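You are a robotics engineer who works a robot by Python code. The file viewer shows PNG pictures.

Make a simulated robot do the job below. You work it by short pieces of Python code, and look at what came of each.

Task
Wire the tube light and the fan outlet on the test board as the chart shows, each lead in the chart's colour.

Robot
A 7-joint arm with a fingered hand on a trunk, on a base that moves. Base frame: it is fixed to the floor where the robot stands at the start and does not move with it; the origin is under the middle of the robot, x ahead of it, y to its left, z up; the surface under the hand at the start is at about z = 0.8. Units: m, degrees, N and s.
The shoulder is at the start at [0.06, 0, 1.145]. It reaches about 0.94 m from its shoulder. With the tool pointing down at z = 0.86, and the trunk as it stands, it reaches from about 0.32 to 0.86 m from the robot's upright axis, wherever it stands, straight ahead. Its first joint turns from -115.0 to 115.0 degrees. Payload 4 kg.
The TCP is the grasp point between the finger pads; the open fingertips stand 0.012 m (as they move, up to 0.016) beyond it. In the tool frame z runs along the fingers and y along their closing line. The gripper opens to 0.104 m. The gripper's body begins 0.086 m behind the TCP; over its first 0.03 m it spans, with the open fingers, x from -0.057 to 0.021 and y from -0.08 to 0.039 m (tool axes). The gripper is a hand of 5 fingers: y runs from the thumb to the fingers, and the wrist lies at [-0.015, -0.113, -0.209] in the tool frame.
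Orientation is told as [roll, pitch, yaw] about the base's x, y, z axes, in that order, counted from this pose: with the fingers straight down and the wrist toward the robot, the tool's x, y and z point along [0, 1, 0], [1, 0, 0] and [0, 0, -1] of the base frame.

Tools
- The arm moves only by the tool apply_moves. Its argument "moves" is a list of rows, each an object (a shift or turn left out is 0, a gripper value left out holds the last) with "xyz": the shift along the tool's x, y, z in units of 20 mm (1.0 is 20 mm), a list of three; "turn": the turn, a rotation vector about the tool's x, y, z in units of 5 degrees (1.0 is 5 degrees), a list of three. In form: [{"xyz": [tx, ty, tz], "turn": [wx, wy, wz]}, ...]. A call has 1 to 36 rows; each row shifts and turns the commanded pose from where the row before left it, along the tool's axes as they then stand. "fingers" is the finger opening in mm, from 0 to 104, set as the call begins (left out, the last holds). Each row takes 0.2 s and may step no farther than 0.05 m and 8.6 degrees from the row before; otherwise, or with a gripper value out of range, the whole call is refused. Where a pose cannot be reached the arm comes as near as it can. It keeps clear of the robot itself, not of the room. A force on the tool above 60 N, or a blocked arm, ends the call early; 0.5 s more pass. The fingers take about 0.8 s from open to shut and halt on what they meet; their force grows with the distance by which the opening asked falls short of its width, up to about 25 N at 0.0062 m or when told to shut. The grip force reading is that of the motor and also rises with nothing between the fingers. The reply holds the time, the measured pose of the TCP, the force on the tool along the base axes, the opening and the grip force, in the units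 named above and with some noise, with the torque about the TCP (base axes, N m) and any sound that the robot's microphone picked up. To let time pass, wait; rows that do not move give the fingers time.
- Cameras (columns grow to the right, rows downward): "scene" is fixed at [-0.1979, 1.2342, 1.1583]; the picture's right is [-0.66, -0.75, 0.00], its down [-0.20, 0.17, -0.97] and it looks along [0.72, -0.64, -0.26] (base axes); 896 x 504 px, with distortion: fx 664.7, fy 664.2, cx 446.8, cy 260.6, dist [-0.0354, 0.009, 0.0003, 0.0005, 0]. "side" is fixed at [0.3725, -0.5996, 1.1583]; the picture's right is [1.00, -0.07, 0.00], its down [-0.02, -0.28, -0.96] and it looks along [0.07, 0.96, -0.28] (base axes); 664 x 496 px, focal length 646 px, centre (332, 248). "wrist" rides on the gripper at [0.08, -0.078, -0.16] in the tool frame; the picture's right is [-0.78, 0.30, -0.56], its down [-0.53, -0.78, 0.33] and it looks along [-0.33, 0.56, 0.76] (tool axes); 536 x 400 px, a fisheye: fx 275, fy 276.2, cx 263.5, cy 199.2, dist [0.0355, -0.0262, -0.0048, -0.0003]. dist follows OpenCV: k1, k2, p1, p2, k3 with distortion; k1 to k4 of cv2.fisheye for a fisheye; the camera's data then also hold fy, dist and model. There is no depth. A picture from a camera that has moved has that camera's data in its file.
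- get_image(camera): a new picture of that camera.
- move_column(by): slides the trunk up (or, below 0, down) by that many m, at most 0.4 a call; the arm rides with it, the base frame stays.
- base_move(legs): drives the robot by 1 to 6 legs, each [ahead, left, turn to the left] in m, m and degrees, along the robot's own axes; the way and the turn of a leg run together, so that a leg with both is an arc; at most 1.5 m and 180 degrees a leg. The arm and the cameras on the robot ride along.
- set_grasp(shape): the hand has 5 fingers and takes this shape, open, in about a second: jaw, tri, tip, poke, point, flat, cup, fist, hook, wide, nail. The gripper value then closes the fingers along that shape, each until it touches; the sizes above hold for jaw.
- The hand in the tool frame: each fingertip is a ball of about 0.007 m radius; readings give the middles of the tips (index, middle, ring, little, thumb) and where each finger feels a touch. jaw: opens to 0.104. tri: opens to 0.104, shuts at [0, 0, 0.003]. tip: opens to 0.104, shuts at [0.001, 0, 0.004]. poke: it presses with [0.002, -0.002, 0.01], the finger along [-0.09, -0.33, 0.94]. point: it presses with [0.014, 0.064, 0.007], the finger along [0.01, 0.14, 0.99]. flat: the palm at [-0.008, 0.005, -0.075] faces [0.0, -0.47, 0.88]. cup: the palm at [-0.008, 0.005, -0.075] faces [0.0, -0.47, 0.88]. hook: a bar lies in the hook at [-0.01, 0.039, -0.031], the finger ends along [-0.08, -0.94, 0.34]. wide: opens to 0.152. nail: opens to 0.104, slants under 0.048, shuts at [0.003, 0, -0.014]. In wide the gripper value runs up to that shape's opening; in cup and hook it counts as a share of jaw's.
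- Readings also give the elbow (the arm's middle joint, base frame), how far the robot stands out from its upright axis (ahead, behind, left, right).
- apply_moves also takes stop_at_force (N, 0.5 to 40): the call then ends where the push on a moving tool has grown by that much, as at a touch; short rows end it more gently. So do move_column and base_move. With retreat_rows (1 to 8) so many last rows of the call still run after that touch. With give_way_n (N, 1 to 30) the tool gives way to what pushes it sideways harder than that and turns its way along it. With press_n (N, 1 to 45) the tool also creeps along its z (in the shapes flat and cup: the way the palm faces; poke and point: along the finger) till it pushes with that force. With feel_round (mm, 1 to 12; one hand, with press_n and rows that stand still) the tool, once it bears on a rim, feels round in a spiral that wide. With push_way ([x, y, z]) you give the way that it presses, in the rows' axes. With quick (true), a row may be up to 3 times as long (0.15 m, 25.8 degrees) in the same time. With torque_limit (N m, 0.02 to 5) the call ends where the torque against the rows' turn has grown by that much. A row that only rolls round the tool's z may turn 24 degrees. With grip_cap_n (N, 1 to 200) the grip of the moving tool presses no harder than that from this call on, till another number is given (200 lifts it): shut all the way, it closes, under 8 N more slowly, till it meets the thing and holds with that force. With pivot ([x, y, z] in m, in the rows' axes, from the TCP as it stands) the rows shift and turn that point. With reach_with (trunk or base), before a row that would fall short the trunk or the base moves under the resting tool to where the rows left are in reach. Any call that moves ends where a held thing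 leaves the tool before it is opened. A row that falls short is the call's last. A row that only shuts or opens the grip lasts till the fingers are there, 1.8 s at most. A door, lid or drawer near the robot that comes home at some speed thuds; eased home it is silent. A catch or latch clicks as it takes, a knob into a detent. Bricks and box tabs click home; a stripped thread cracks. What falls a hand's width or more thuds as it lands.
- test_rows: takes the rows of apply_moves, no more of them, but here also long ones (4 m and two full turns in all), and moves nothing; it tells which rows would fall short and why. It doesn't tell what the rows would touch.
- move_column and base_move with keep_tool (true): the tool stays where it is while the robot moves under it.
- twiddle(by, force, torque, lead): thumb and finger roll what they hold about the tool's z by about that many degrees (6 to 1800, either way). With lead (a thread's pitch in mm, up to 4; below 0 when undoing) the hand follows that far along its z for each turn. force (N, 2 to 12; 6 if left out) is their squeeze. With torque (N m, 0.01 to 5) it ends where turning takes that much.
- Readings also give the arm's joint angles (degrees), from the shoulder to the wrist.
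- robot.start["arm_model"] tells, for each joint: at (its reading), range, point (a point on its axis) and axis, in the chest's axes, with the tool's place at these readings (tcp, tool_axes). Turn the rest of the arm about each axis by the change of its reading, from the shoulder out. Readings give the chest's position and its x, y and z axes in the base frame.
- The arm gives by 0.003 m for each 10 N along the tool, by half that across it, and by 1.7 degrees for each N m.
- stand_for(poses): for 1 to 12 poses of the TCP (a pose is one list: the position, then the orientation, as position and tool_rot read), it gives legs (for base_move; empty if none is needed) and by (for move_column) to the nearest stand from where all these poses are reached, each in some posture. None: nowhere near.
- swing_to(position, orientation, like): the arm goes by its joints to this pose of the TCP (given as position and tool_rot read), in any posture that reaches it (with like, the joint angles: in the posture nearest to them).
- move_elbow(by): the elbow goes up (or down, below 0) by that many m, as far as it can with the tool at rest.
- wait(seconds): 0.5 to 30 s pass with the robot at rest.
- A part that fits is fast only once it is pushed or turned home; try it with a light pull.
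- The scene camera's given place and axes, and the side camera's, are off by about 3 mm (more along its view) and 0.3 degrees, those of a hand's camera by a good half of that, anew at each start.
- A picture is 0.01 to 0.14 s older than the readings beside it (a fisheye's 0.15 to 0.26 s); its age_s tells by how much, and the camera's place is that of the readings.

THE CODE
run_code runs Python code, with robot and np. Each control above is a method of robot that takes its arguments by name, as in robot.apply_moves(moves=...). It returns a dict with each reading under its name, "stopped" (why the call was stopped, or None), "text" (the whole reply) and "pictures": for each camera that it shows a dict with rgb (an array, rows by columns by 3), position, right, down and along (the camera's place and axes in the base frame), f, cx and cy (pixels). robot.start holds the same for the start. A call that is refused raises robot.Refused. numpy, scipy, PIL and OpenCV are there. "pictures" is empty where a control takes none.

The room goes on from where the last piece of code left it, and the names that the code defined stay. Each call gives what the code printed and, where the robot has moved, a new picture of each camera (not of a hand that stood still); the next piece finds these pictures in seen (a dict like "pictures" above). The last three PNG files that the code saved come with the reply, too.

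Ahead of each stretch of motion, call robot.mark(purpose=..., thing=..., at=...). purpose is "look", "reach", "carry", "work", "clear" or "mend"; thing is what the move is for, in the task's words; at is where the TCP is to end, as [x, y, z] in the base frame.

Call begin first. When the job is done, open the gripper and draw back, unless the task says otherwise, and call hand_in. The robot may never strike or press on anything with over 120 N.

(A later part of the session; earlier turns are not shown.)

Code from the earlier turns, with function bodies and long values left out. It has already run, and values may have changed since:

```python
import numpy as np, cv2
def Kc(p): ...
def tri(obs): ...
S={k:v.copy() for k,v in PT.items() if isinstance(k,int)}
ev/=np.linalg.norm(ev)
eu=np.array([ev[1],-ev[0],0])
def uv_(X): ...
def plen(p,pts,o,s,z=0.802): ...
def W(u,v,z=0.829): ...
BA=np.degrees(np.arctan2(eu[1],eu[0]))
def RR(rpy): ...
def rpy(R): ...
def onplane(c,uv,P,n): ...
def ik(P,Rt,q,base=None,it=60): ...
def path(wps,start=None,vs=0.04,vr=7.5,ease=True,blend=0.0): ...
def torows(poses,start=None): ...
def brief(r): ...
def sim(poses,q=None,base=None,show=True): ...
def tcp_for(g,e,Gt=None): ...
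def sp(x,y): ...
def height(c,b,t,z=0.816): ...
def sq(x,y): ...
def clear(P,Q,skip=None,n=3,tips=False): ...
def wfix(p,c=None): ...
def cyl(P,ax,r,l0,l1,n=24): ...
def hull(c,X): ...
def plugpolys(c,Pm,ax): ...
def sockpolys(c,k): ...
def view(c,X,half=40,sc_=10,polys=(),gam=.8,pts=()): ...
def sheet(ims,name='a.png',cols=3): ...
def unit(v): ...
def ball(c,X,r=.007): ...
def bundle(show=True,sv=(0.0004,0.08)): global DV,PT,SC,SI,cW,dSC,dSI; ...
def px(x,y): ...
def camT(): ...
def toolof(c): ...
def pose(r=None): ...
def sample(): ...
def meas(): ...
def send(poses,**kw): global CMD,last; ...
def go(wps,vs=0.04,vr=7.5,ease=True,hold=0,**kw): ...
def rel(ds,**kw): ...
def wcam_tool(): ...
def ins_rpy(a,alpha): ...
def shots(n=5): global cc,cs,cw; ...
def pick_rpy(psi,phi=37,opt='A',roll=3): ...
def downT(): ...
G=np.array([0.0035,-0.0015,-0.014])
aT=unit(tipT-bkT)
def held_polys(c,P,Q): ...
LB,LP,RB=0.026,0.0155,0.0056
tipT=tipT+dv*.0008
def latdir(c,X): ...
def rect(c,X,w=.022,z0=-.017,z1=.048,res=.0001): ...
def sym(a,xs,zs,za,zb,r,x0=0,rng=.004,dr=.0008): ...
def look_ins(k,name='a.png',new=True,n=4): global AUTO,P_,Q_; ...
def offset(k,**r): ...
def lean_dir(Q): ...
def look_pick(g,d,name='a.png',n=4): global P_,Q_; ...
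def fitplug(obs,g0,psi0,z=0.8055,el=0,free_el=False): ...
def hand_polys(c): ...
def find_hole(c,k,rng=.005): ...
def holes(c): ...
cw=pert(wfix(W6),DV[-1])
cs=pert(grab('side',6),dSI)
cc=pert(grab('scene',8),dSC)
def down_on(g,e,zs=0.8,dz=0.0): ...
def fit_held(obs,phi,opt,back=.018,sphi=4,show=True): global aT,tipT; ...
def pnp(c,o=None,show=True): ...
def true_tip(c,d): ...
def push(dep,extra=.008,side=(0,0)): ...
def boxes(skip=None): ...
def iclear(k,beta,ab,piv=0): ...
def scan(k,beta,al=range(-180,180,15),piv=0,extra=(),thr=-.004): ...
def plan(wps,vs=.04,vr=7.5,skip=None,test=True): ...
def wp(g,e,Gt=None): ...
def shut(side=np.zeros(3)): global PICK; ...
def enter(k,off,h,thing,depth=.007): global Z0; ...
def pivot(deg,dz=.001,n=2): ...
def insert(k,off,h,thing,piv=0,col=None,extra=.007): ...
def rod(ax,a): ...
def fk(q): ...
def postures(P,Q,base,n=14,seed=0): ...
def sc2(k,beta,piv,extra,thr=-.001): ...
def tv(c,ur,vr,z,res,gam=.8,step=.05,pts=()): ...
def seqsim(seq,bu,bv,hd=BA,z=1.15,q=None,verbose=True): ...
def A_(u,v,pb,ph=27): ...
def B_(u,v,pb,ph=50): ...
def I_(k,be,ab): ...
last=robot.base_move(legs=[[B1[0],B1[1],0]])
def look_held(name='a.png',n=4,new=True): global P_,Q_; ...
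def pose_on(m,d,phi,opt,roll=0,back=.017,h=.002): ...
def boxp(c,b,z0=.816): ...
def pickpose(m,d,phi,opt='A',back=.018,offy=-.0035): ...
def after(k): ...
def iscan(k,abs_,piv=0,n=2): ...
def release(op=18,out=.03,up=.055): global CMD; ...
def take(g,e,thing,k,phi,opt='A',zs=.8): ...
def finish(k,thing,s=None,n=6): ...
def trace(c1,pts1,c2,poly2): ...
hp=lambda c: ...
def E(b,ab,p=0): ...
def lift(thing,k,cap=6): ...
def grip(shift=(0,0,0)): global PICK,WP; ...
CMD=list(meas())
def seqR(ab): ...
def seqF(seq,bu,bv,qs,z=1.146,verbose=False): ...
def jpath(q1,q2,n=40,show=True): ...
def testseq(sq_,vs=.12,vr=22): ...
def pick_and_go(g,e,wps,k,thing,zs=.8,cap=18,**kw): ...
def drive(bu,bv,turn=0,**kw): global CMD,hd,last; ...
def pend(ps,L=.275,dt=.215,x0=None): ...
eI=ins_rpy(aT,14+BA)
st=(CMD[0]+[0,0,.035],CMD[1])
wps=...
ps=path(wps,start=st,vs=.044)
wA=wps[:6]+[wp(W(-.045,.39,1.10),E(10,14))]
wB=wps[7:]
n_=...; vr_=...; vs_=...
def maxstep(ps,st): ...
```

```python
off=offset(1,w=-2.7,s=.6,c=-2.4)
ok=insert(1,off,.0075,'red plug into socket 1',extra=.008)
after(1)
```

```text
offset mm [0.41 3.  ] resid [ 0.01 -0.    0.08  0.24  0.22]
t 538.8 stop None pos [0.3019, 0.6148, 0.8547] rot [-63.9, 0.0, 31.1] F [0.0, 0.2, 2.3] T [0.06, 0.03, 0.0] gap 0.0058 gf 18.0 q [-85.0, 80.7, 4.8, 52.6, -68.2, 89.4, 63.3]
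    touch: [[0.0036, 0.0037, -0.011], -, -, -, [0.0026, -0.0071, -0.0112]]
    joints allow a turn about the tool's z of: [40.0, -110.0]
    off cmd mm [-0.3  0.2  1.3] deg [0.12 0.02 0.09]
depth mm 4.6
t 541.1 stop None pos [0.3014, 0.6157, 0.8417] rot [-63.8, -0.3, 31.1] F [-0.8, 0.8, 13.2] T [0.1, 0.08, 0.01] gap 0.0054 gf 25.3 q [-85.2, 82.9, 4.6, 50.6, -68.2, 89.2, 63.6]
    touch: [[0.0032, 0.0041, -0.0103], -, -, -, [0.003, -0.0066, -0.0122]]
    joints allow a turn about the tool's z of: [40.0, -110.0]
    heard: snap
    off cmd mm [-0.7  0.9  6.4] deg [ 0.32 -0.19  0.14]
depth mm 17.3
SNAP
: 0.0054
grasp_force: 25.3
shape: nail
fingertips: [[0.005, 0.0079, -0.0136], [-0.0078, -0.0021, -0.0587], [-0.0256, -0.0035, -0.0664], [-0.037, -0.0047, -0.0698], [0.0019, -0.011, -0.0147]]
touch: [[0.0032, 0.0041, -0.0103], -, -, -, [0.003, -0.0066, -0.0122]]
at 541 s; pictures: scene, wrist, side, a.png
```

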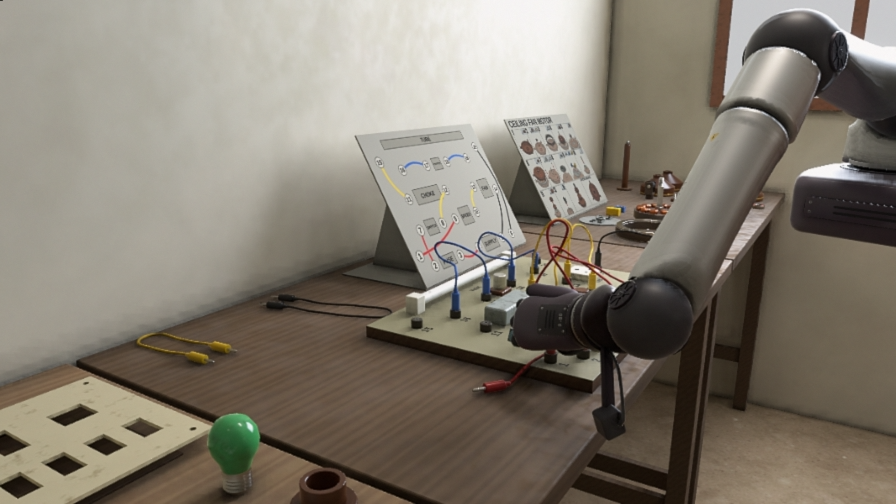

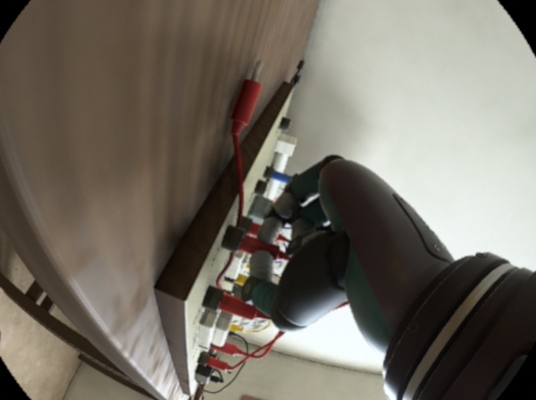

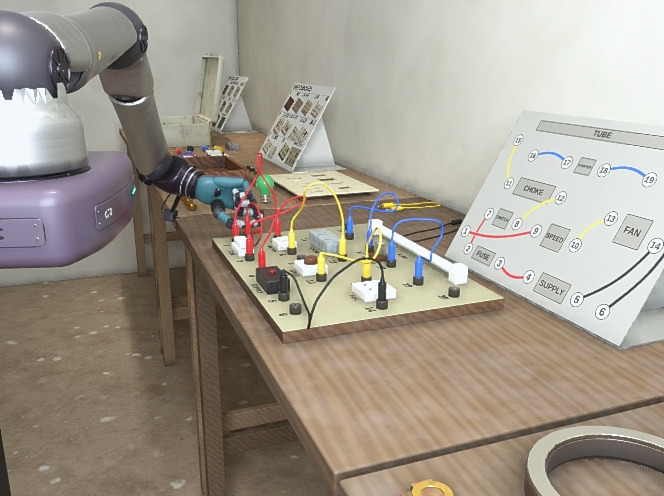

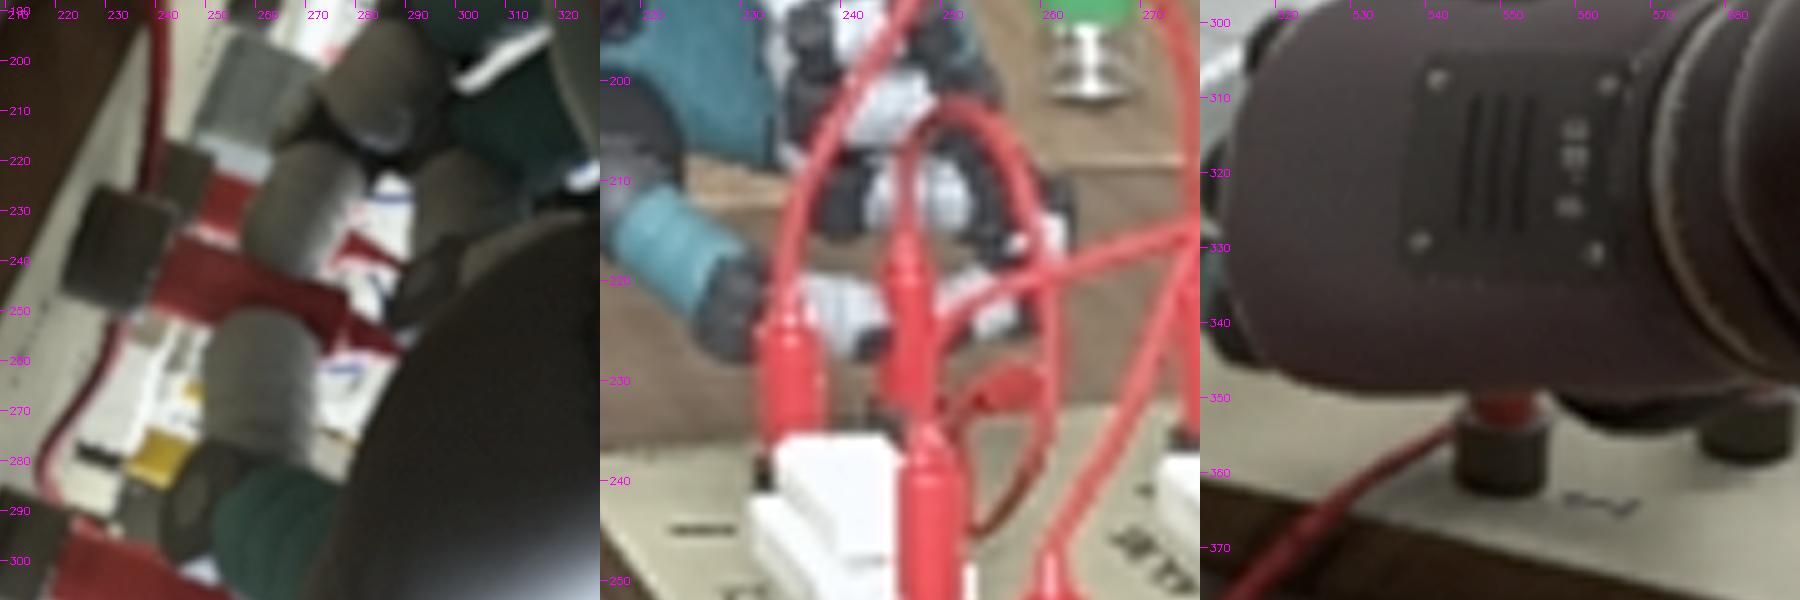

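```python
r=release(20,.04,.07)
shots(1); shots(3); P_,Q_=meas()
sheet([view(cc,(490,388),30,10),view(cw,W(-.06,.3,.805),45,6.6),view(cs,W(-.08,.06,.88),60,5)],'a.png')
sheet([tv(cc,(-.2,.1),(.1,.45),.805,.0004),tv(cw,(-.2,.1),(.1,.45),.805,.0004)],'b.png')
```

```text
t 543.6 stop None pos [0.2827, 0.647, 0.9093] rot [-64.0, 0.0, 31.0] F [0.1, 0.7, 0.7] T [0.01, 0.01, -0.04] gap 0.0209 gf 0.1 q [-86.9, 78.4, 5.8, 45.6, -67.8, 95.0, 55.6]
    joints allow a turn about the tool's z of: [30.0, -100.0]
    off cmd mm [ 0.8 -1.2 -1. ] deg [0.05 0.02 0.08]
at 544 s; pictures: scene, wrist, side, a.png, b.png
```

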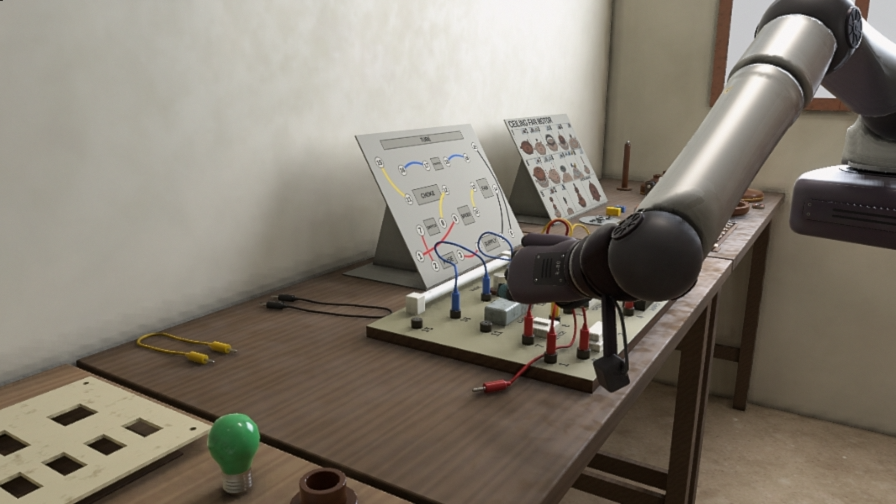

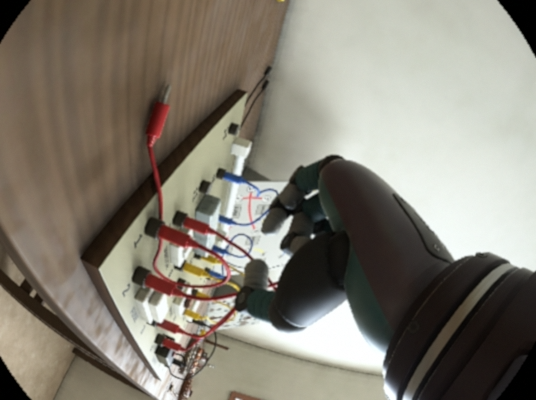

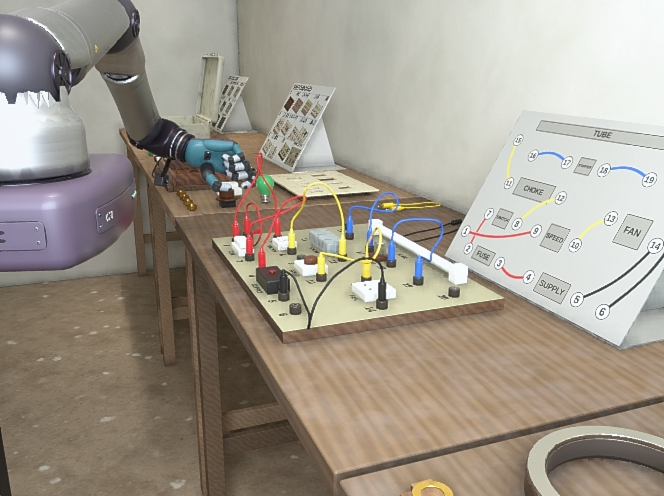

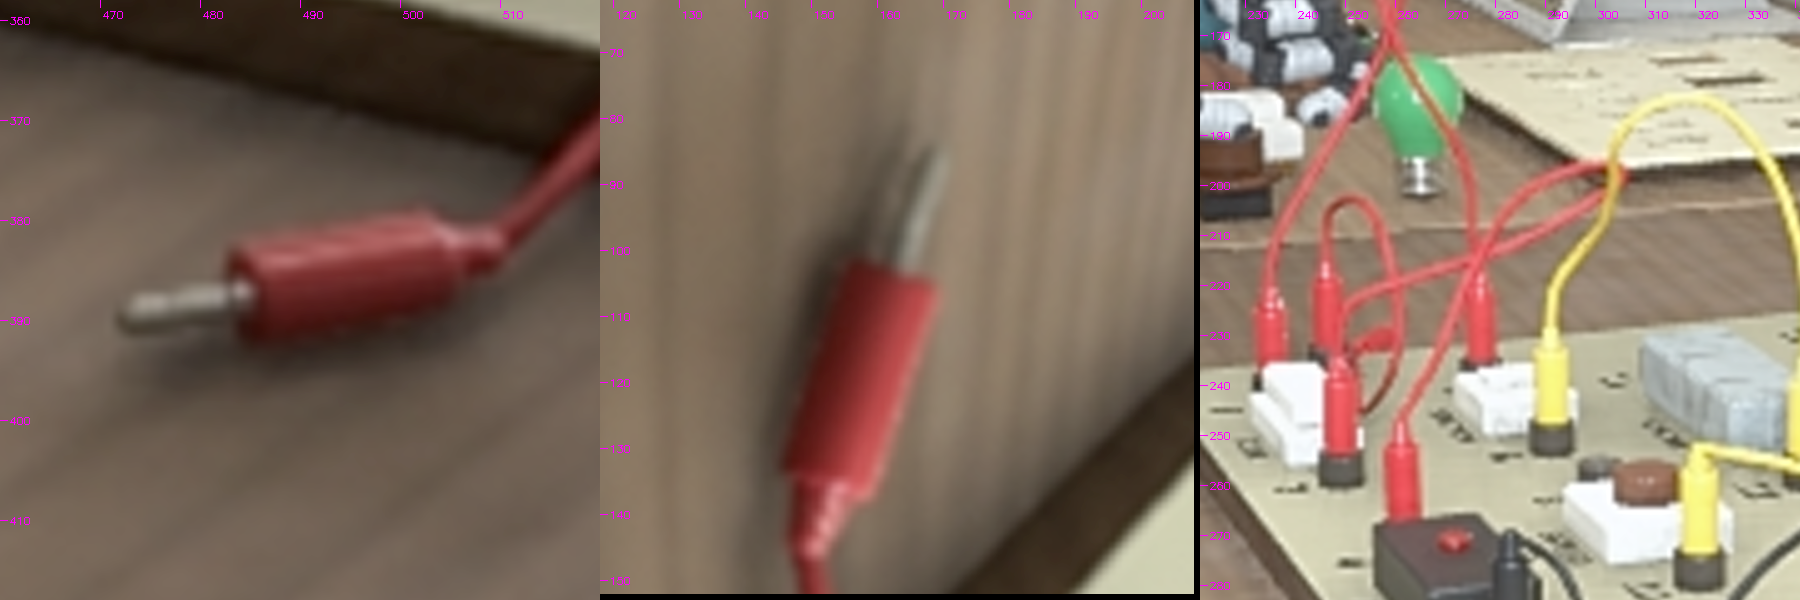

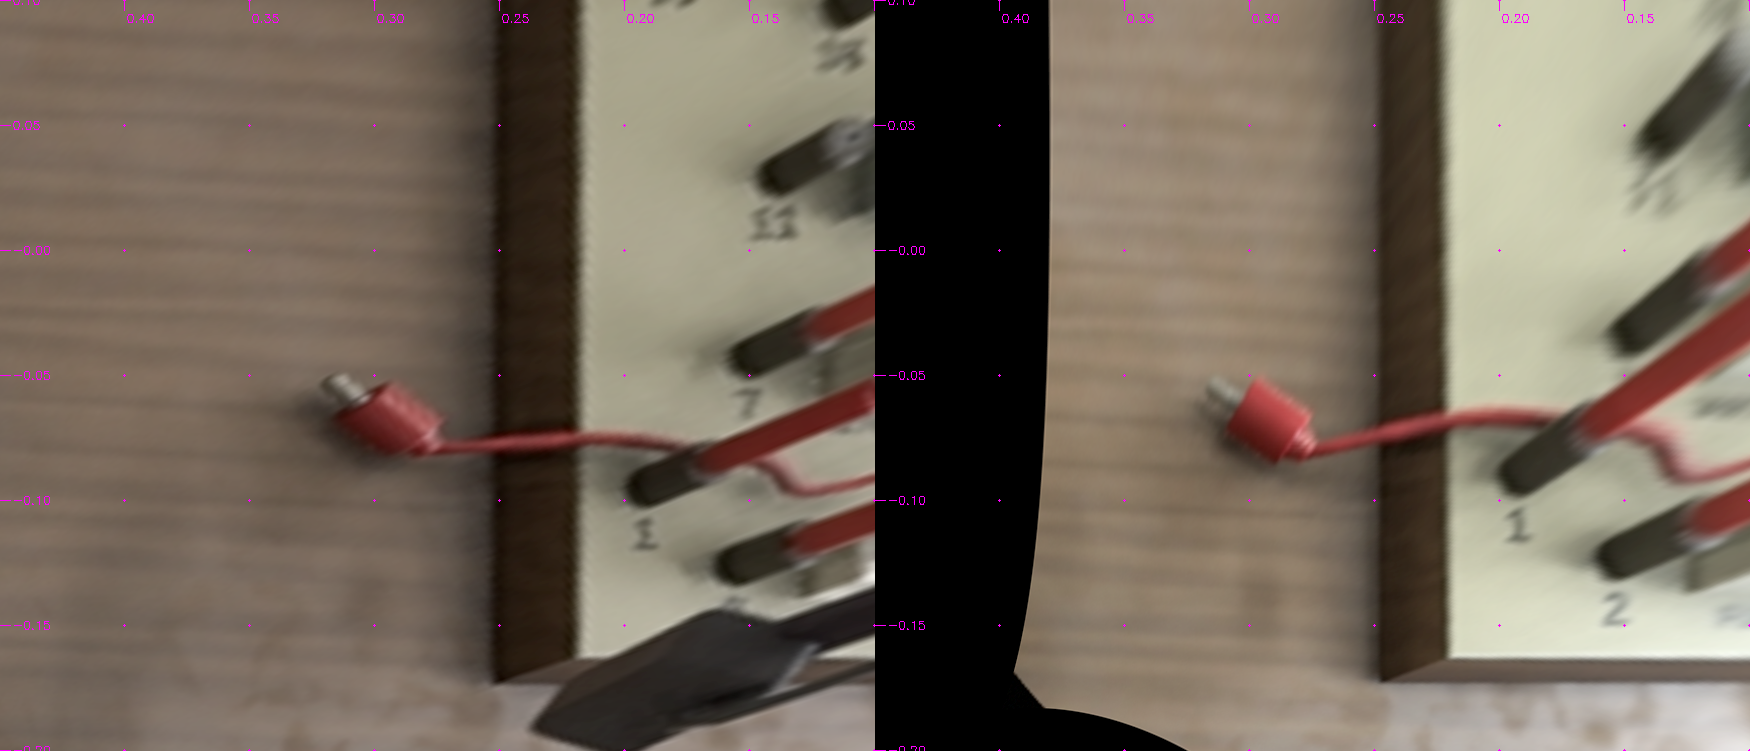

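```python
m,d,psi=fitplug([(cc,'t',(471.8,389.3)),(cc,'f',(484.3,387.5)),(cc,'b',(504.5,383.6)),(cw,'t',(169.3,84.5)),(cw,'f',(164.5,103.3)),(cw,'b',(152.6,135.3))],W(-.068,.295,0),69)
print('psi_b',psi-BA)
for yaw in (0,-15,-25,-35,-45):
    for phi in (10,15,20,24,27):
        e_=pick_rpy(psi+yaw,phi,'A',0); g_=m+d*(LB/2-.018); g_[2]=.8085
        c_=[x for x in clear(tcp_for(g_,e_),RR(e_),n=4) if x[2]!='table'][:2]
        print(yaw,phi,c_)
```

```text
mid [0.3087 0.7102 0.805 ] [-0.0677  0.2937] psi 68.8 el 0.5 res [ 1.3 -0.5  0.4 -1.  -0.2 -0.1  1.7 -0.5 -0.6 -0.8  0.  -0.7 -1.3  0.8]
psi_b 52.017056397155656
0 10 [(-0.002, 'ringPIP', 'board'), (0.0007, 'litMCP', 'p1')]
0 15 [(-0.0053, 'ringPIP', 'board'), (-0.0036, 'litMCP', 'p1')]
0 20 [(-0.0081, 'ringPIP', 'board'), (-0.0065, 'litMCP', 'p1')]
0 24 [(-0.009, 'litPIP', 'board'), (-0.0083, 'litMCP', 'p1')]
0 27 [(-0.0095, 'litMCP', 'p1'), (-0.009, 'litPIP', 'board')]
-15 10 [(-0.0017, 'ringPIP', 'board'), (0.003, 'litMCP', 'p1')]
-15 15 [(-0.0047, 'ringPIP', 'board'), (0.0001, 'litMCP', 'p1')]
-15 20 [(-0.0069, 'ringPIP', 'board'), (-0.0015, 'litMCP', 'p1')]
-15 24 [(-0.009, 'litPIP', 'board'), (-0.0015, 'litMCP', 'p1')]
-15 27 [(-0.009, 'litPIP', 'board'), (-0.0009, 'litMCP', 'p1')]
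-25 10 [(-0.0004, 'ringPIP', 'board'), (0.0109, 'litMCP', 'p1')]
-25 15 [(-0.0029, 'ringPIP', 'board'), (0.0103, 'ringMCP', 'p1')]
-25 20 [(-0.0043, 'ringPIP', 'board'), (0.0083, 'ringMCP', 'p1')]
-25 24 [(-0.0058, 'litPIP', 'board'), (0.0068, 'ringMCP', 'p1')]
-25 27 [(-0.0059, 'litPIP', 'board'), (0.0058, 'ringMCP', 'p1')]
-35 10 [(0.0023, 'ringPIP', 'board'), (0.0175, 'ringMCP', 'p1')]
-35 15 [(0.0006, 'ringPIP', 'board'), (0.0161, 'ringMCP', 'p1')]
-35 20 [(-0.0003, 'ringPIP', 'board'), (0.0149, 'ringMCP', 'p1')]
-35 24 [(-0.0004, 'ringPIP', 'board'), (0.0144, 'ringMCP', 'p1')]
-35 27 [(-0.0005, 'ringPIP', 'board'), (0.0144, 'ringMCP', 'p1')]
-45 10 [(0.0047, 'idxDIP-idxPIP0', 'board'), (0.0227, 'ringPIP', 's1')]
-45 15 [(0.0045, 'idxDIP-idxPIP0', 'board'), (0.0226, 'ringPIP', 's1')]
-45 20 [(0.0042, 'idxDIP-idxPIP0', 'board'), (0.0225, 'ringPIP', 's1')]
-45 24 [(0.004, 'idxDIP-idxPIP0', 'board'), (0.0224, 'ringPIP', 's1')]
-45 27 [(0.0038, 'idxDIP-idxPIP0', 'board'), (0.0221, 'idxPIP', 's1')]
at 544 s; pictures: none, as the robot has not moved
```

```python
g,e=pickpose(m,d,3,'A',offy=-.001); print(g,e,clear(tcp_for(g,e),RR(e),n=4))
wps=[wp(W(-.10,.30,.925),E(-42,0)),wp(g+[0,0,.075]+ev*.012,[-10,0,e[2]+10]),wp(g+[0,0,.034],e)]
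ok=plan(wps,vr=8)
if ok:
    robot.mark(purpose='reach',thing='red lead, second plug',at=list(tcp_for(g,e)))
    go(wps,vr=8,fingers=19); shots(1); look_pick(m,d)
```

```text
[0.306  0.7059 0.808 ] [3, 0, np.float64(-21.172909606094265)] [(0.001, 'ttip', 'table'), (0.0022, 'ringPIP', 'board'), (0.0089, 'litPIP-litMCP1', 'p1'), (0.0101, 'litPIP', 's1')]
sim q [-81.  80.  12.  28. -57.  96.  68.] err 0.0000 margin 18 elbow [0.14 0.45 1.2 ] wrist [0.15 0.79 1.09]
sim q [-75.  75.  14.  42. -51.  81. 106.] err 0.0000 margin 21 elbow [0.17 0.44 1.23] wrist [0.2  0.75 1.08]
sim q [-75.  74.  11.  53. -52.  70. 127.] err 0.0000 margin 37 elbow [0.17 0.44 1.24] wrist [0.19 0.72 1.04]
13 rows; clearance (0.0119, 'litPIP', 'p1')
every row is in reach
t 547.1 stop None pos [0.3067, 0.7017, 0.8269] rot [2.8, -0.2, -21.2] F [1.0, -0.3, -0.8] T [0.05, 0.01, 0.0] gap 0.0197 gf 0.1 q [-74.9, 73.7, 10.8, 53.1, -51.8, 69.4, 127.6]
    joints allow a turn about the tool's z of: [40.0, -200.0]
    off cmd mm [ 1.4 -1.4 -0.7] deg [-0.28 -0.13 -0.  ]
at 547 s; pictures: scene, wrist, side, a.png
```

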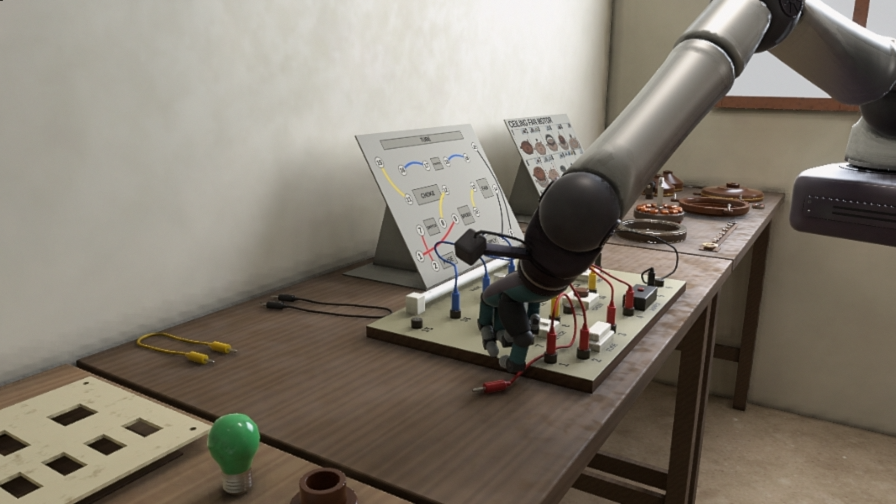

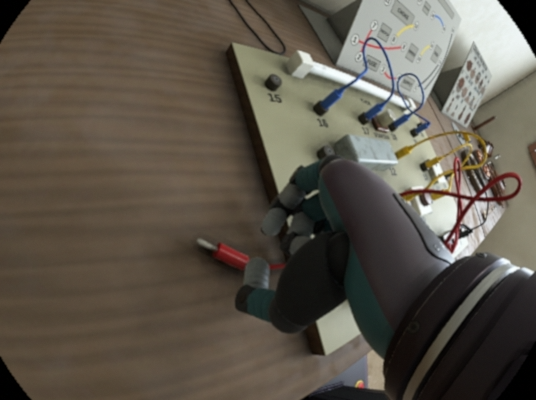

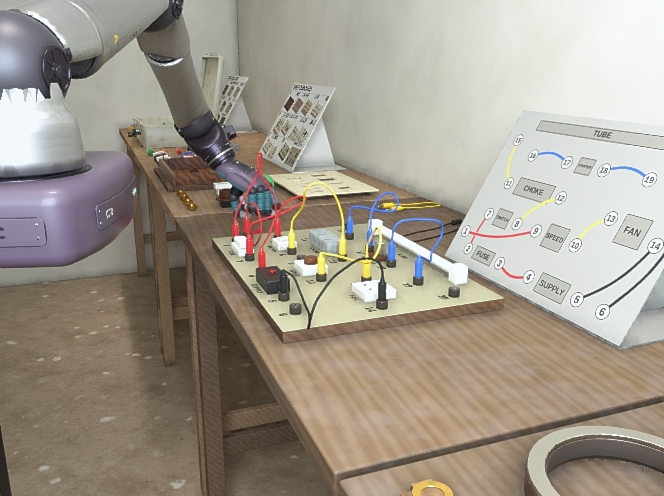

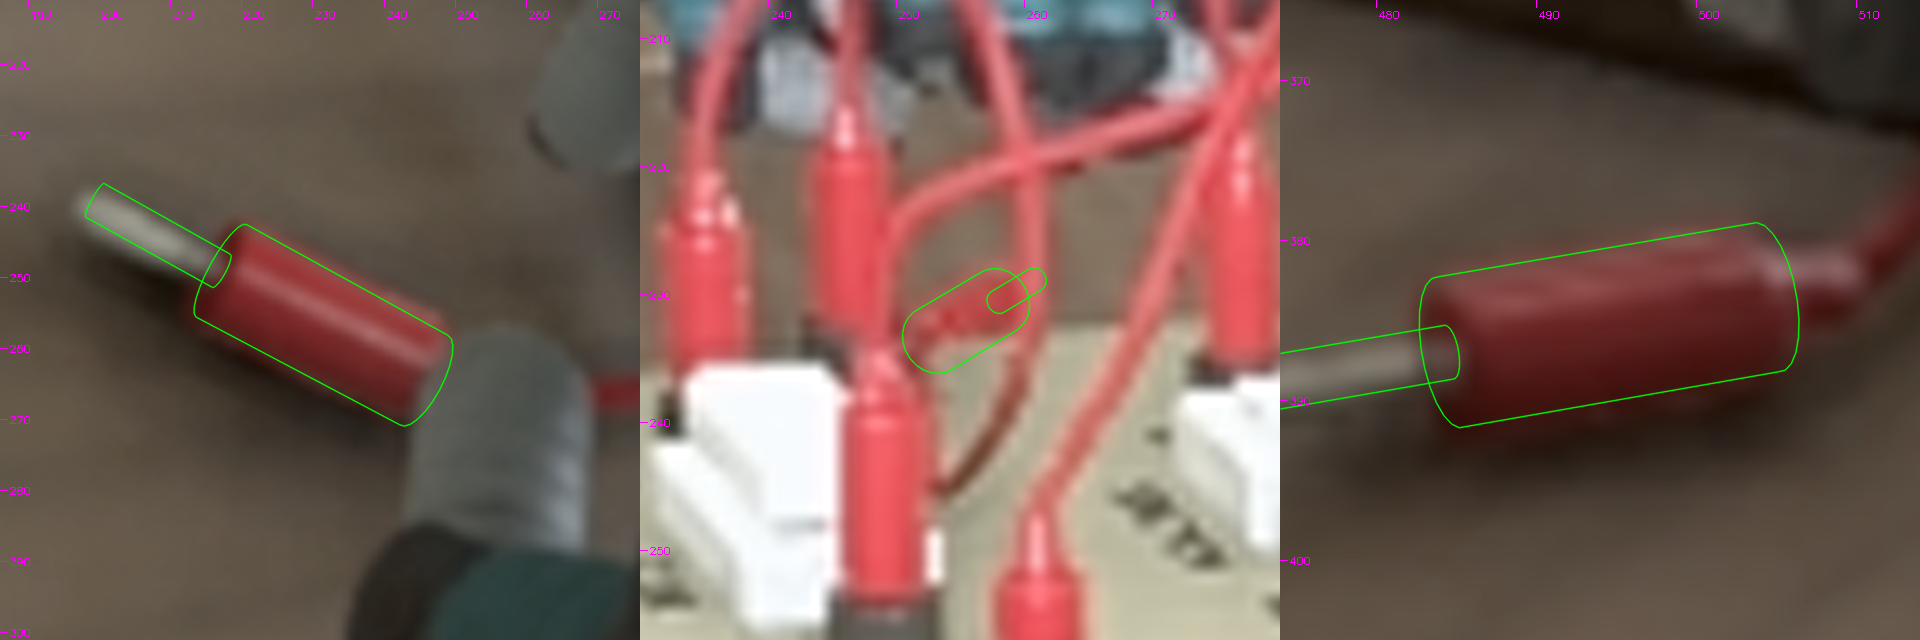

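```python
g,e=pickpose(m+d*.0007,d,3,'A',offy=-.001,back=.0175)
e2=E(3,8); g2=W(-.088,.392,.8085)
wps=[wp(W(-.072,.35,.90),E(3,-18)),wp(W(-.08,.44,.925),E(3,2)),wp(W(-.087,.41,.85),e2),wp(g2+[0,0,.012],e2)]
if plan(wps):
    down_on(g,e)
    if np.linalg.norm(last['wrist_force'])<3.5:
        grip()
        if last['finger_gap']>.004:
            robot.mark(purpose='carry',thing='red lead, second plug',at=list(tcp_for(g2,e2)))
            rel([[0,0,.004],[0,0,.007],[0,0,.008]])
            go(wps,vs=.03,fingers=0,grip_cap_n=12)
            go([wp(g2,e2)],vs=.006)
            shots(1); look_pick(g2+unit(RR(e2)[:,0])*.005-[0,0,.003],unit(RR(e2)[:,0]*[1,1,0]))
```

```text
sim q [-76.  72.  15.  45. -57.  64. 104.] err 0.0000 margin 36 elbow [0.16 0.43 1.26] wrist [0.17 0.75 1.1 ]
sim q [-76.  77.  16.  45. -62.  49.  93.] err 0.0001 margin 28 elbow [0.17 0.44 1.22] wrist [0.17 0.74 1.05]
sim q [-76.  77.  13.  50. -64.  45.  98.] err 0.0000 margin 36 elbow [0.17 0.44 1.22] wrist [0.17 0.73 1.01]
10 rows; clearance (0.0135, 'ttip', 'table')
every row is in reach
t 548.5 stop None pos [0.306, 0.7053, 0.795] rot [2.8, -0.2, -21.2] F [0.0, 0.3, -0.3] T [0.0, 0.0, -0.01] gap 0.0197 gf 0.1 q [-75.6, 78.2, 10.1, 49.8, -51.8, 68.3, 128.2]
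    joints allow a turn about the tool's z of: [30.0, -200.0]
    off cmd mm [-0.4  0.9  0.6] deg [-0.25 -0.08 -0.01]
t 549.5 stop None pos [0.3059, 0.7022, 0.793] rot [2.8, -0.2, -21.1] F [-0.1, 0.0, 2.2] T [0.02, 0.0, -0.03] gap 0.0197 gf 0.0 q [-75.6, 78.5, 10.0, 49.7, -51.9, 68.1, 128.4]
    mean force: [-0.19, -0.27, 0.37]
    touch: [[0.0046, 0.0141, -0.007], -, -, -, [-0.0005, -0.0186, -0.0073]]
    joints allow a turn about the tool's z of: [30.0, -70.0]
t 551.3 stop None pos [0.3058, 0.7026, 0.7928] rot [2.8, -0.3, -21.1] F [-0.4, -1.6, 3.5] T [-0.01, -0.01, 0.0] gap 0.0085 gf 5.7 q [-75.7, 78.7, 10.0, 49.3, -51.8, 68.2, 128.3]
    mean force: [0.18, -0.59, 2.65]
    touch: [[0.0044, 0.0086, -0.012], -, -, -, [0.0019, -0.0072, -0.0141]]
    joints allow a turn about the tool's z of: [30.0, -70.0]
G at pick [0.3054 0.7064 0.8063] [0.0035, 0.01, -0.0133] [0.0026, -0.013, -0.0144]
t 552.4 stop None pos [0.3065, 0.7046, 0.8093] rot [2.8, -0.1, -21.3] F [0.3, 0.1, -0.1] T [0.0, 0.0, 0.0] gap 0.0067 gf 4.9 q [-75.6, 76.3, 10.0, 51.0, -51.3, 68.8, 127.8]
    touch: [[0.0023, 0.0048, -0.0138], -, -, -, [0.003, -0.0069, -0.0138]]
    joints allow a turn about the tool's z of: [30.0, -200.0]
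    off cmd mm [ 0.3  1.3 -1.7] deg [ 0.05  0.17 -0.09]
t 555.4 stop None pos [0.2631, 0.7961, 0.807] rot [3.4, 0.2, 24.8] F [-0.4, 0.0, 0.3] T [0.0, 0.0, -0.05] gap 0.0062 gf 12.4 q [-76.4, 76.9, 11.8, 50.7, -62.8, 43.5, 98.2]
    touch: [[0.0024, 0.0048, -0.0125], -, -, -, [0.0032, -0.0073, -0.0134]]
    joints allow a turn about the tool's z of: [30.0, -50.0]
    off cmd mm [-0.3  0.3 -0.1] deg [0.32 0.42 0.03]
t 556.6 stop None pos [0.2646, 0.7976, 0.795] rot [3.0, 0.2, 24.8] F [-0.5, 0.1, -0.4] T [-0.01, 0.01, -0.01] gap 0.0062 gf 11.3 q [-76.8, 78.6, 11.4, 49.2, -62.8, 43.6, 98.1]
    touch: [[0.0035, 0.0049, -0.0136], -, -, -, [0.0033, -0.0072, -0.0143]]
    joints allow a turn about the tool's z of: [30.0, -50.0]
    off cmd mm [ 0.7  1.  -0.2] deg [-0.07  0.15  0.01]
at 557 s; pictures: scene, wrist, side, a.png
```

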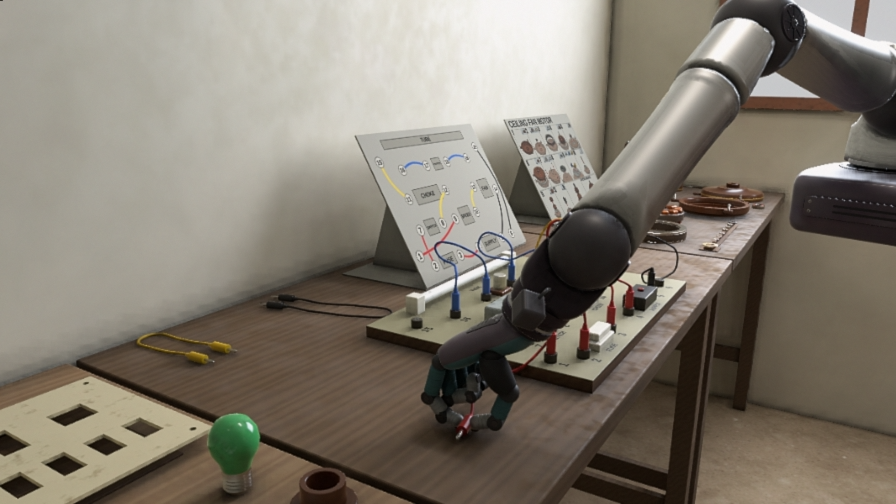

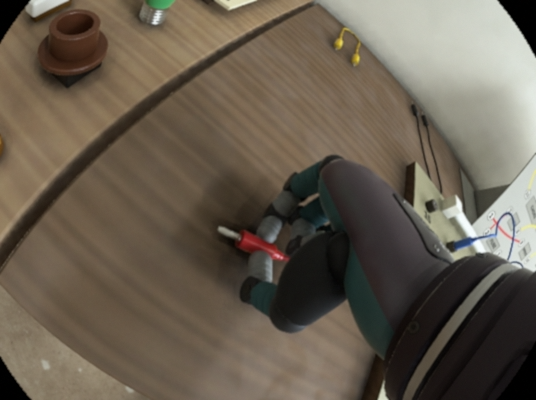

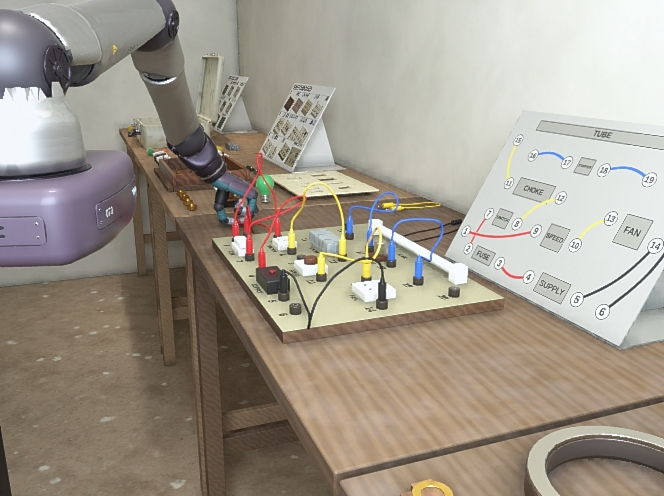

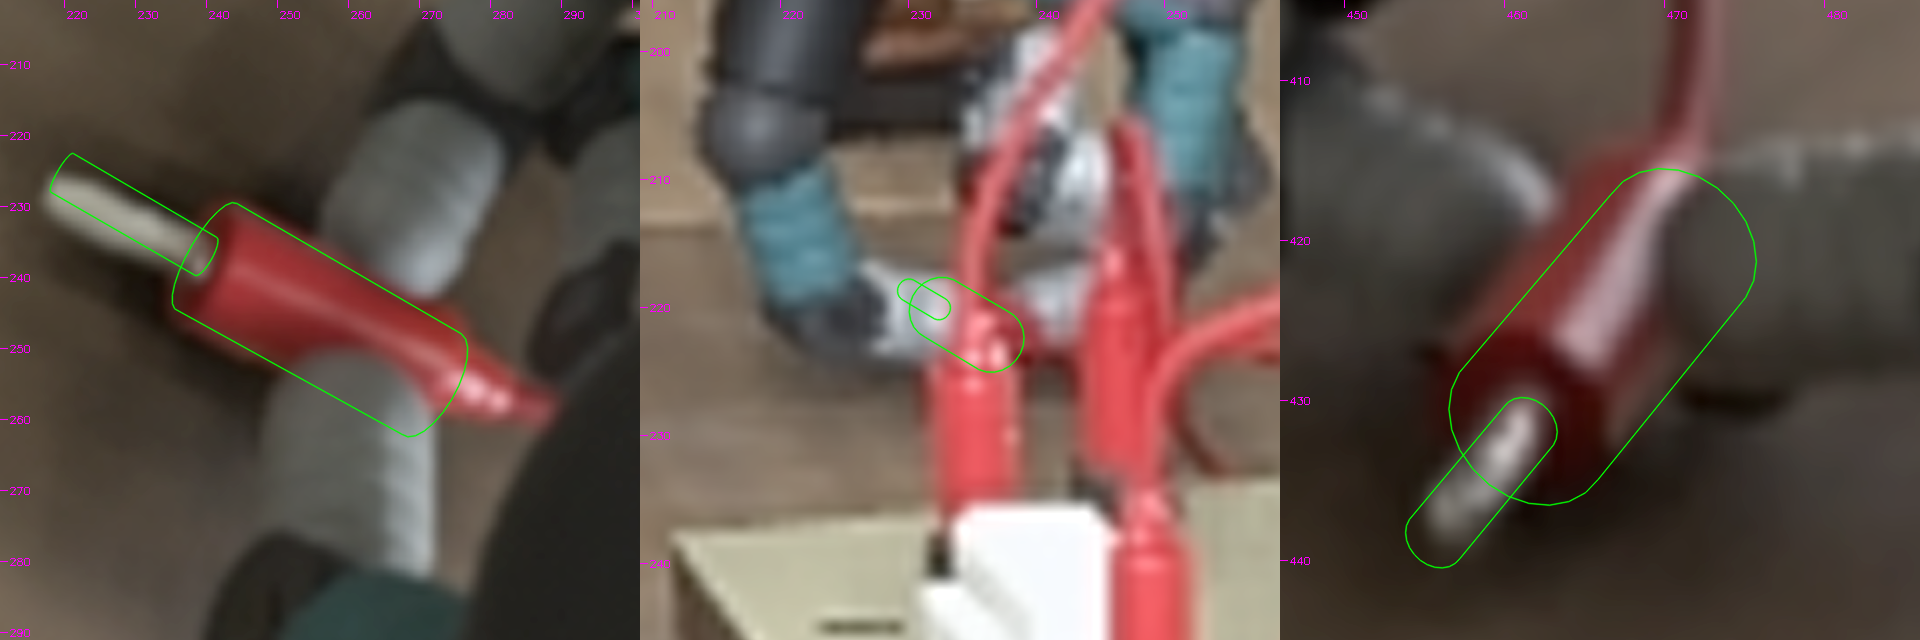

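```python
e3=E(27,8)
robot.mark(purpose='reach',thing='red lead, second plug',at=list(tcp_for(g2,e3)))
ps=[(tcp_for(g2,e2),RR(e2))]*2+path([wp(g2+[0,0,.0006],e3)],start=(tcp_for(g2,e2),RR(e2)),vr=7)
send(ps,fingers=17)
shots(1); look_pick(g2+unit(RR(e2)[:,0]*[1,1,0])*.005-[0,0,.003],unit(RR(e2)[:,0]*[1,1,0]))
```

```text
t 558.7 stop None pos [0.2619, 0.8024, 0.7958] rot [26.9, -0.2, 24.9] F [-0.2, -0.4, 0.3] T [0.0, -0.04, 0.01] gap 0.0163 gf 0.1 q [-85.8, 73.9, -14.3, 67.7, -95.3, 7.9, 164.2]
    joints allow a turn about the tool's z of: [0.0, 0.0]
    off cmd mm [0.9 0.2 0.8] deg [-0.03 -0.2   0.1 ]
at 559 s; pictures: scene, wrist, side, a.png
```

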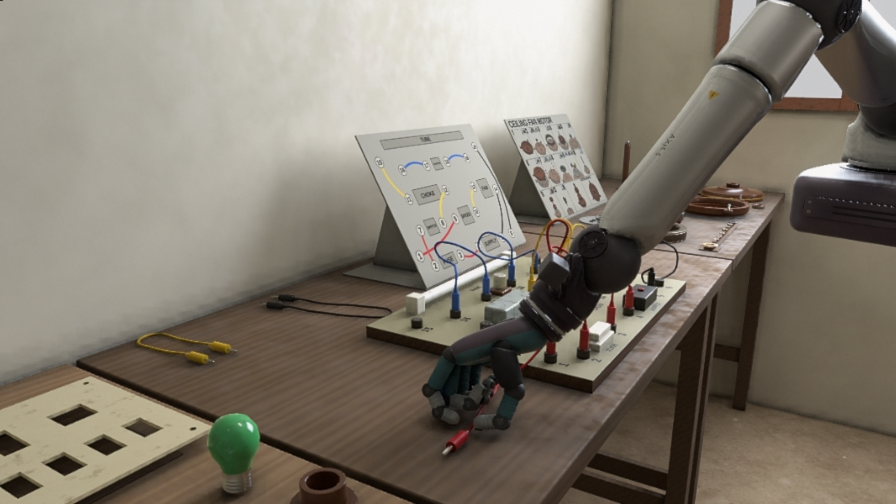

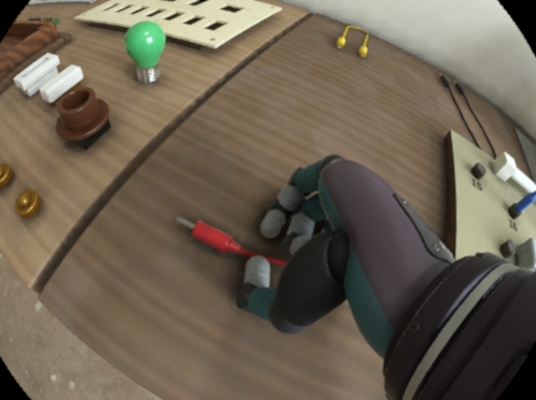

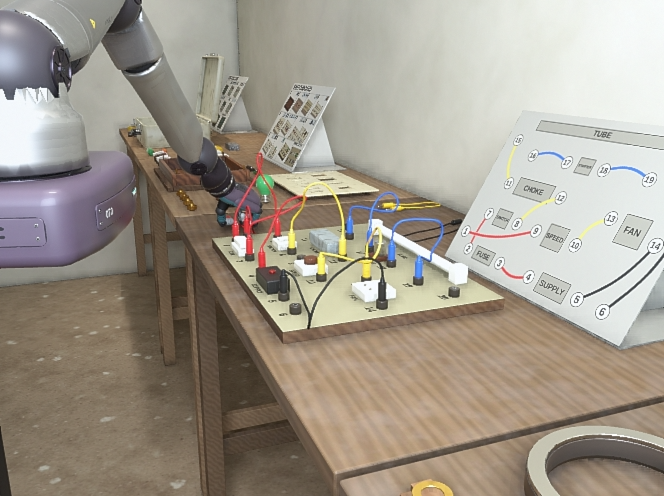

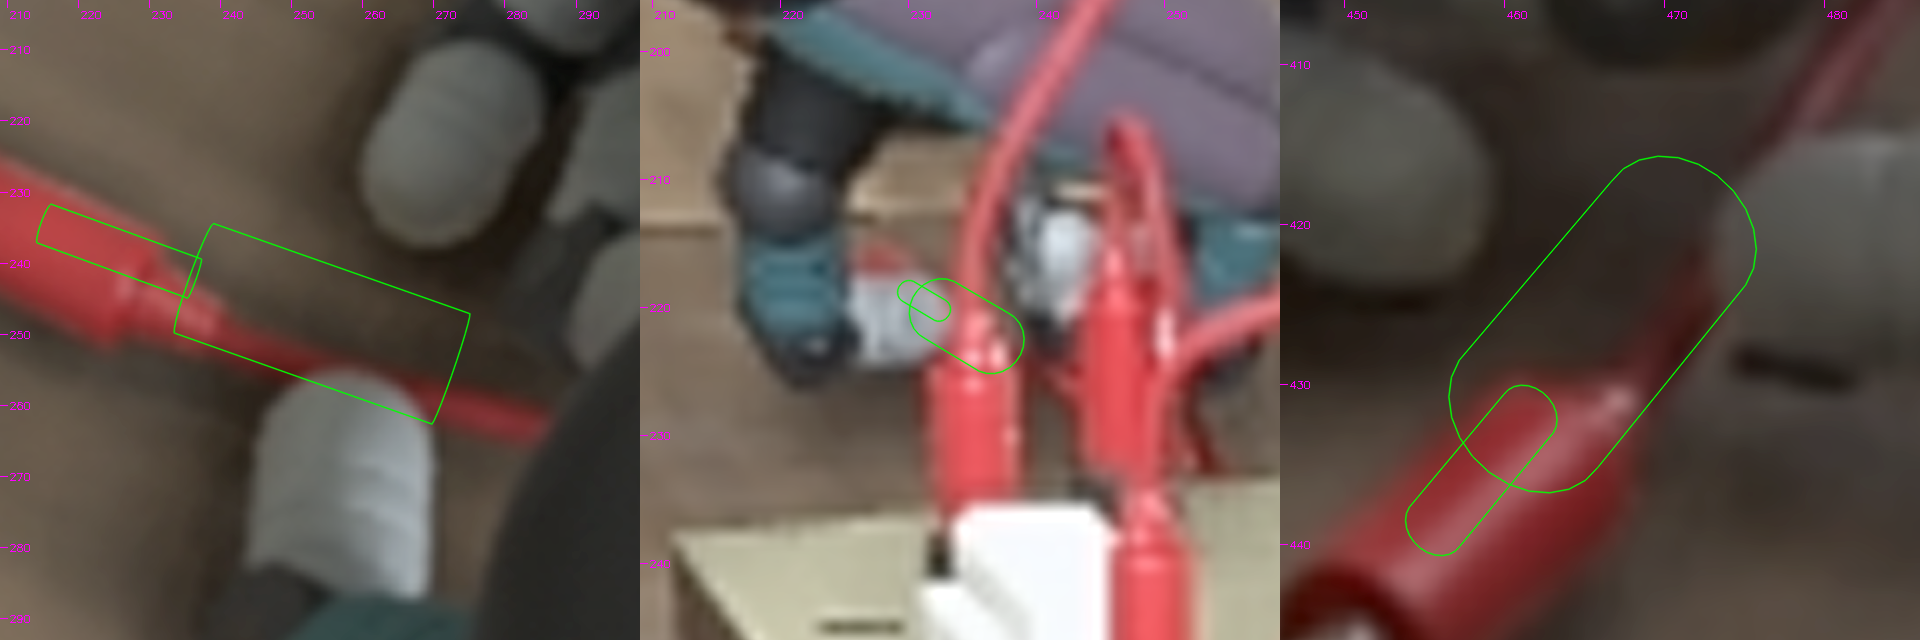

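```python
sheet([view(cw,(208,233),35,9),view(cc,(456,443),25,12.6)],'a.png')
m,d,psi=fitplug([(cw,'t',(176.8,219.3)),(cw,'f',(195.5,228)),(cw,'b',(227.5,245)),(cc,'t',(444,454.5)),(cc,'f',(451.5,446.5))],W(-.095,.427,0),108)
print(psi-BA)
sheet([view(cw,m,35,9,plugpolys(cw,m,d)),view(cc,m,25,12.6,plugpolys(cc,m,d))],'a.png')
print('3-4 loop'); print(tri([(cs,(305,198)),(cc,(560,246))]))
```

```text
mid [0.2434 0.8293 0.8053] [-0.0957  0.4266] psi 109.5 el 0.3 res [-0.9  0.6 -0.8  1.1  0.7  0.  -0.7 -1.2 -0.4 -0.  -0.5  0.5]
92.70427990740197
3-4 loop
(array([0.4049, 0.4807, 0.9231]), [array([-0.49,  0.83]), array([-0.53, -0.98])])
at 559 s; pictures: a.png
```

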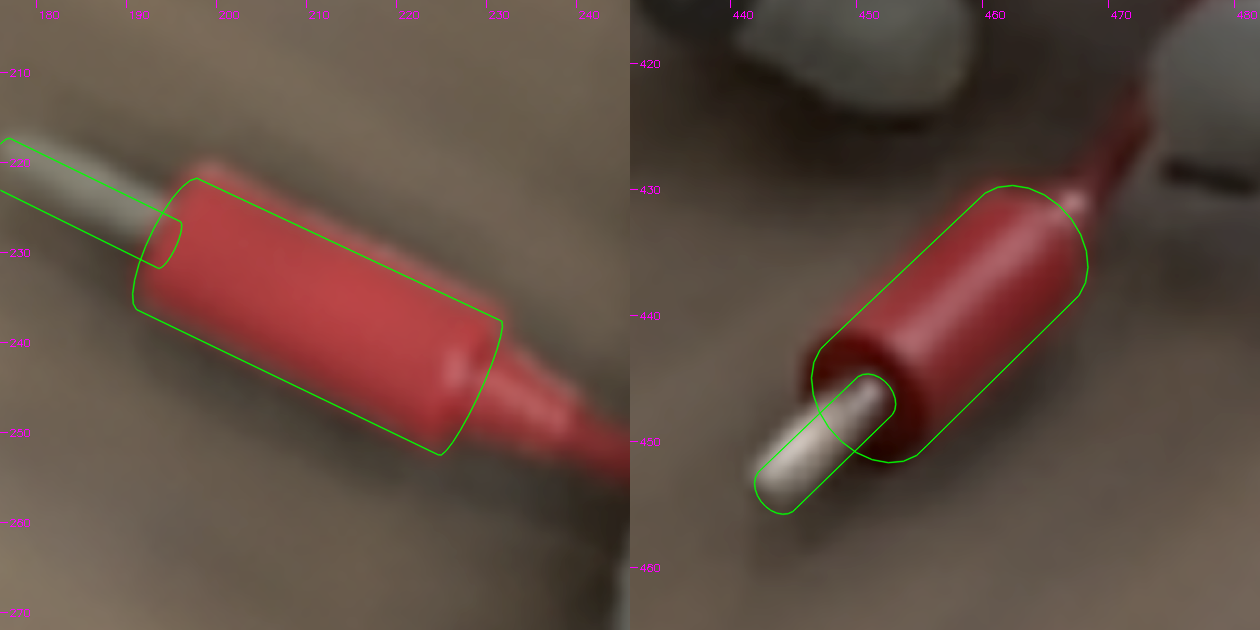

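```python
g,e=pickpose(m+np.array([.0007,0,0]),d,27,'A',offy=0,back=.0175); e[2]=6+BA; print(g,e)
fit_held([],26,'A',back=.018,sphi=1,show=False); iscan(9,[140,144,147,150,153],n=3)
eI=ins_rpy(aT,147+BA)
wps=[wp(W(-.10,.40,.90),E(10,14)),wp(W(-.145,.31,.98),E(-15,50)),wp(W(-.18,.18,1.01),E(-28,95)),wp(W(-.14,.08,1.015),E(-48,130)),wp(W(-.08,.035,.97),eI),wp(S[9]+[0,0,.05]-eu*.012,eI,tipT),wp(S[9]+[0,0,.022],eI,tipT)]
print(plan([wp(g+[0,0,.012],e),wp(g,e),wp(g+[0,0,.034],e)]+wps,skip=9))
testseq([('w%d'%i,w_[0]+RR(w_[1])@G,w_[1]) for i,w_ in enumerate([wp(g,e)]+wps+[wp(S[9]+[0,0,-.02],eI,tipT)])],vs=.06,vr=11)
```

```text
[0.2456 0.8251 0.8083] [27, 0, np.float64(22.81003399675009)]
140 [-64.    0.  156.8] [(0.002, 'idxMCP', 'p4'), (0.0021, 'thIP-thMCP0', 'knob'), (0.0044, 'cam', 'board')] early [(0.0053, 'idxMCP', 'p4')]
144 [-64.    0.  160.8] [(0.0014, 'idxMCP', 'p4'), (0.004, 'thIP-thMCP0', 'knob'), (0.0044, 'cam', 'board')] early [(0.0048, 'idxMCP', 'p4')]
147 [-64.   -0.  163.8] [(0.0024, 'idxMCP', 'p4'), (0.0044, 'cam', 'board'), (0.0055, 'thIP-thMCP0', 'knob')] early [(0.0056, 'idxMCP', 'p4')]
150 [-64.    0.  166.8] [(0.0043, 'idxMCP', 'p4'), (0.0044, 'cam', 'board'), (0.0063, 'thIP', 'speed')] early [(0.0071, 'idxMCP', 'p4')]
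153 [-64.    0.  169.8] [(0.0044, 'cam', 'board'), (0.0064, 'idxMCP', 'p4'), (0.0069, 'thIP', 'speed')] early [(0.009, 'idxMCP', 'p4')]
sim q [-70.  49.  19.  80. -68.  38.  69.] err 0.0001 margin 26 elbow [0.18 0.36 1.37] wrist [0.16 0.64 1.16]
sim q [  -8.   34.   61.  127. -163.    9.   77.] err 0.0001 margin 1 elbow [0.28 0.14 1.43] wrist [0.24 0.38 1.18]
sim q [  22.   83.   56.  104. -164.  -32.  -17.] err 0.0002 margin 0 elbow [ 0.41 -0.02  1.19] wrist [0.46 0.27 0.99]
30 rows; clearance (0.015, 'ttip', 'table')
every row is in reach
True
[('w0', 1), ('w1', 3), ('w2', 7), ('w3', 12), ('w4', 16), ('w5', 19), ('w6', 21), ('w7', 22), ('w8', 23)]
every row is in reach
at 559 s; pictures: scene, wrist, side
```

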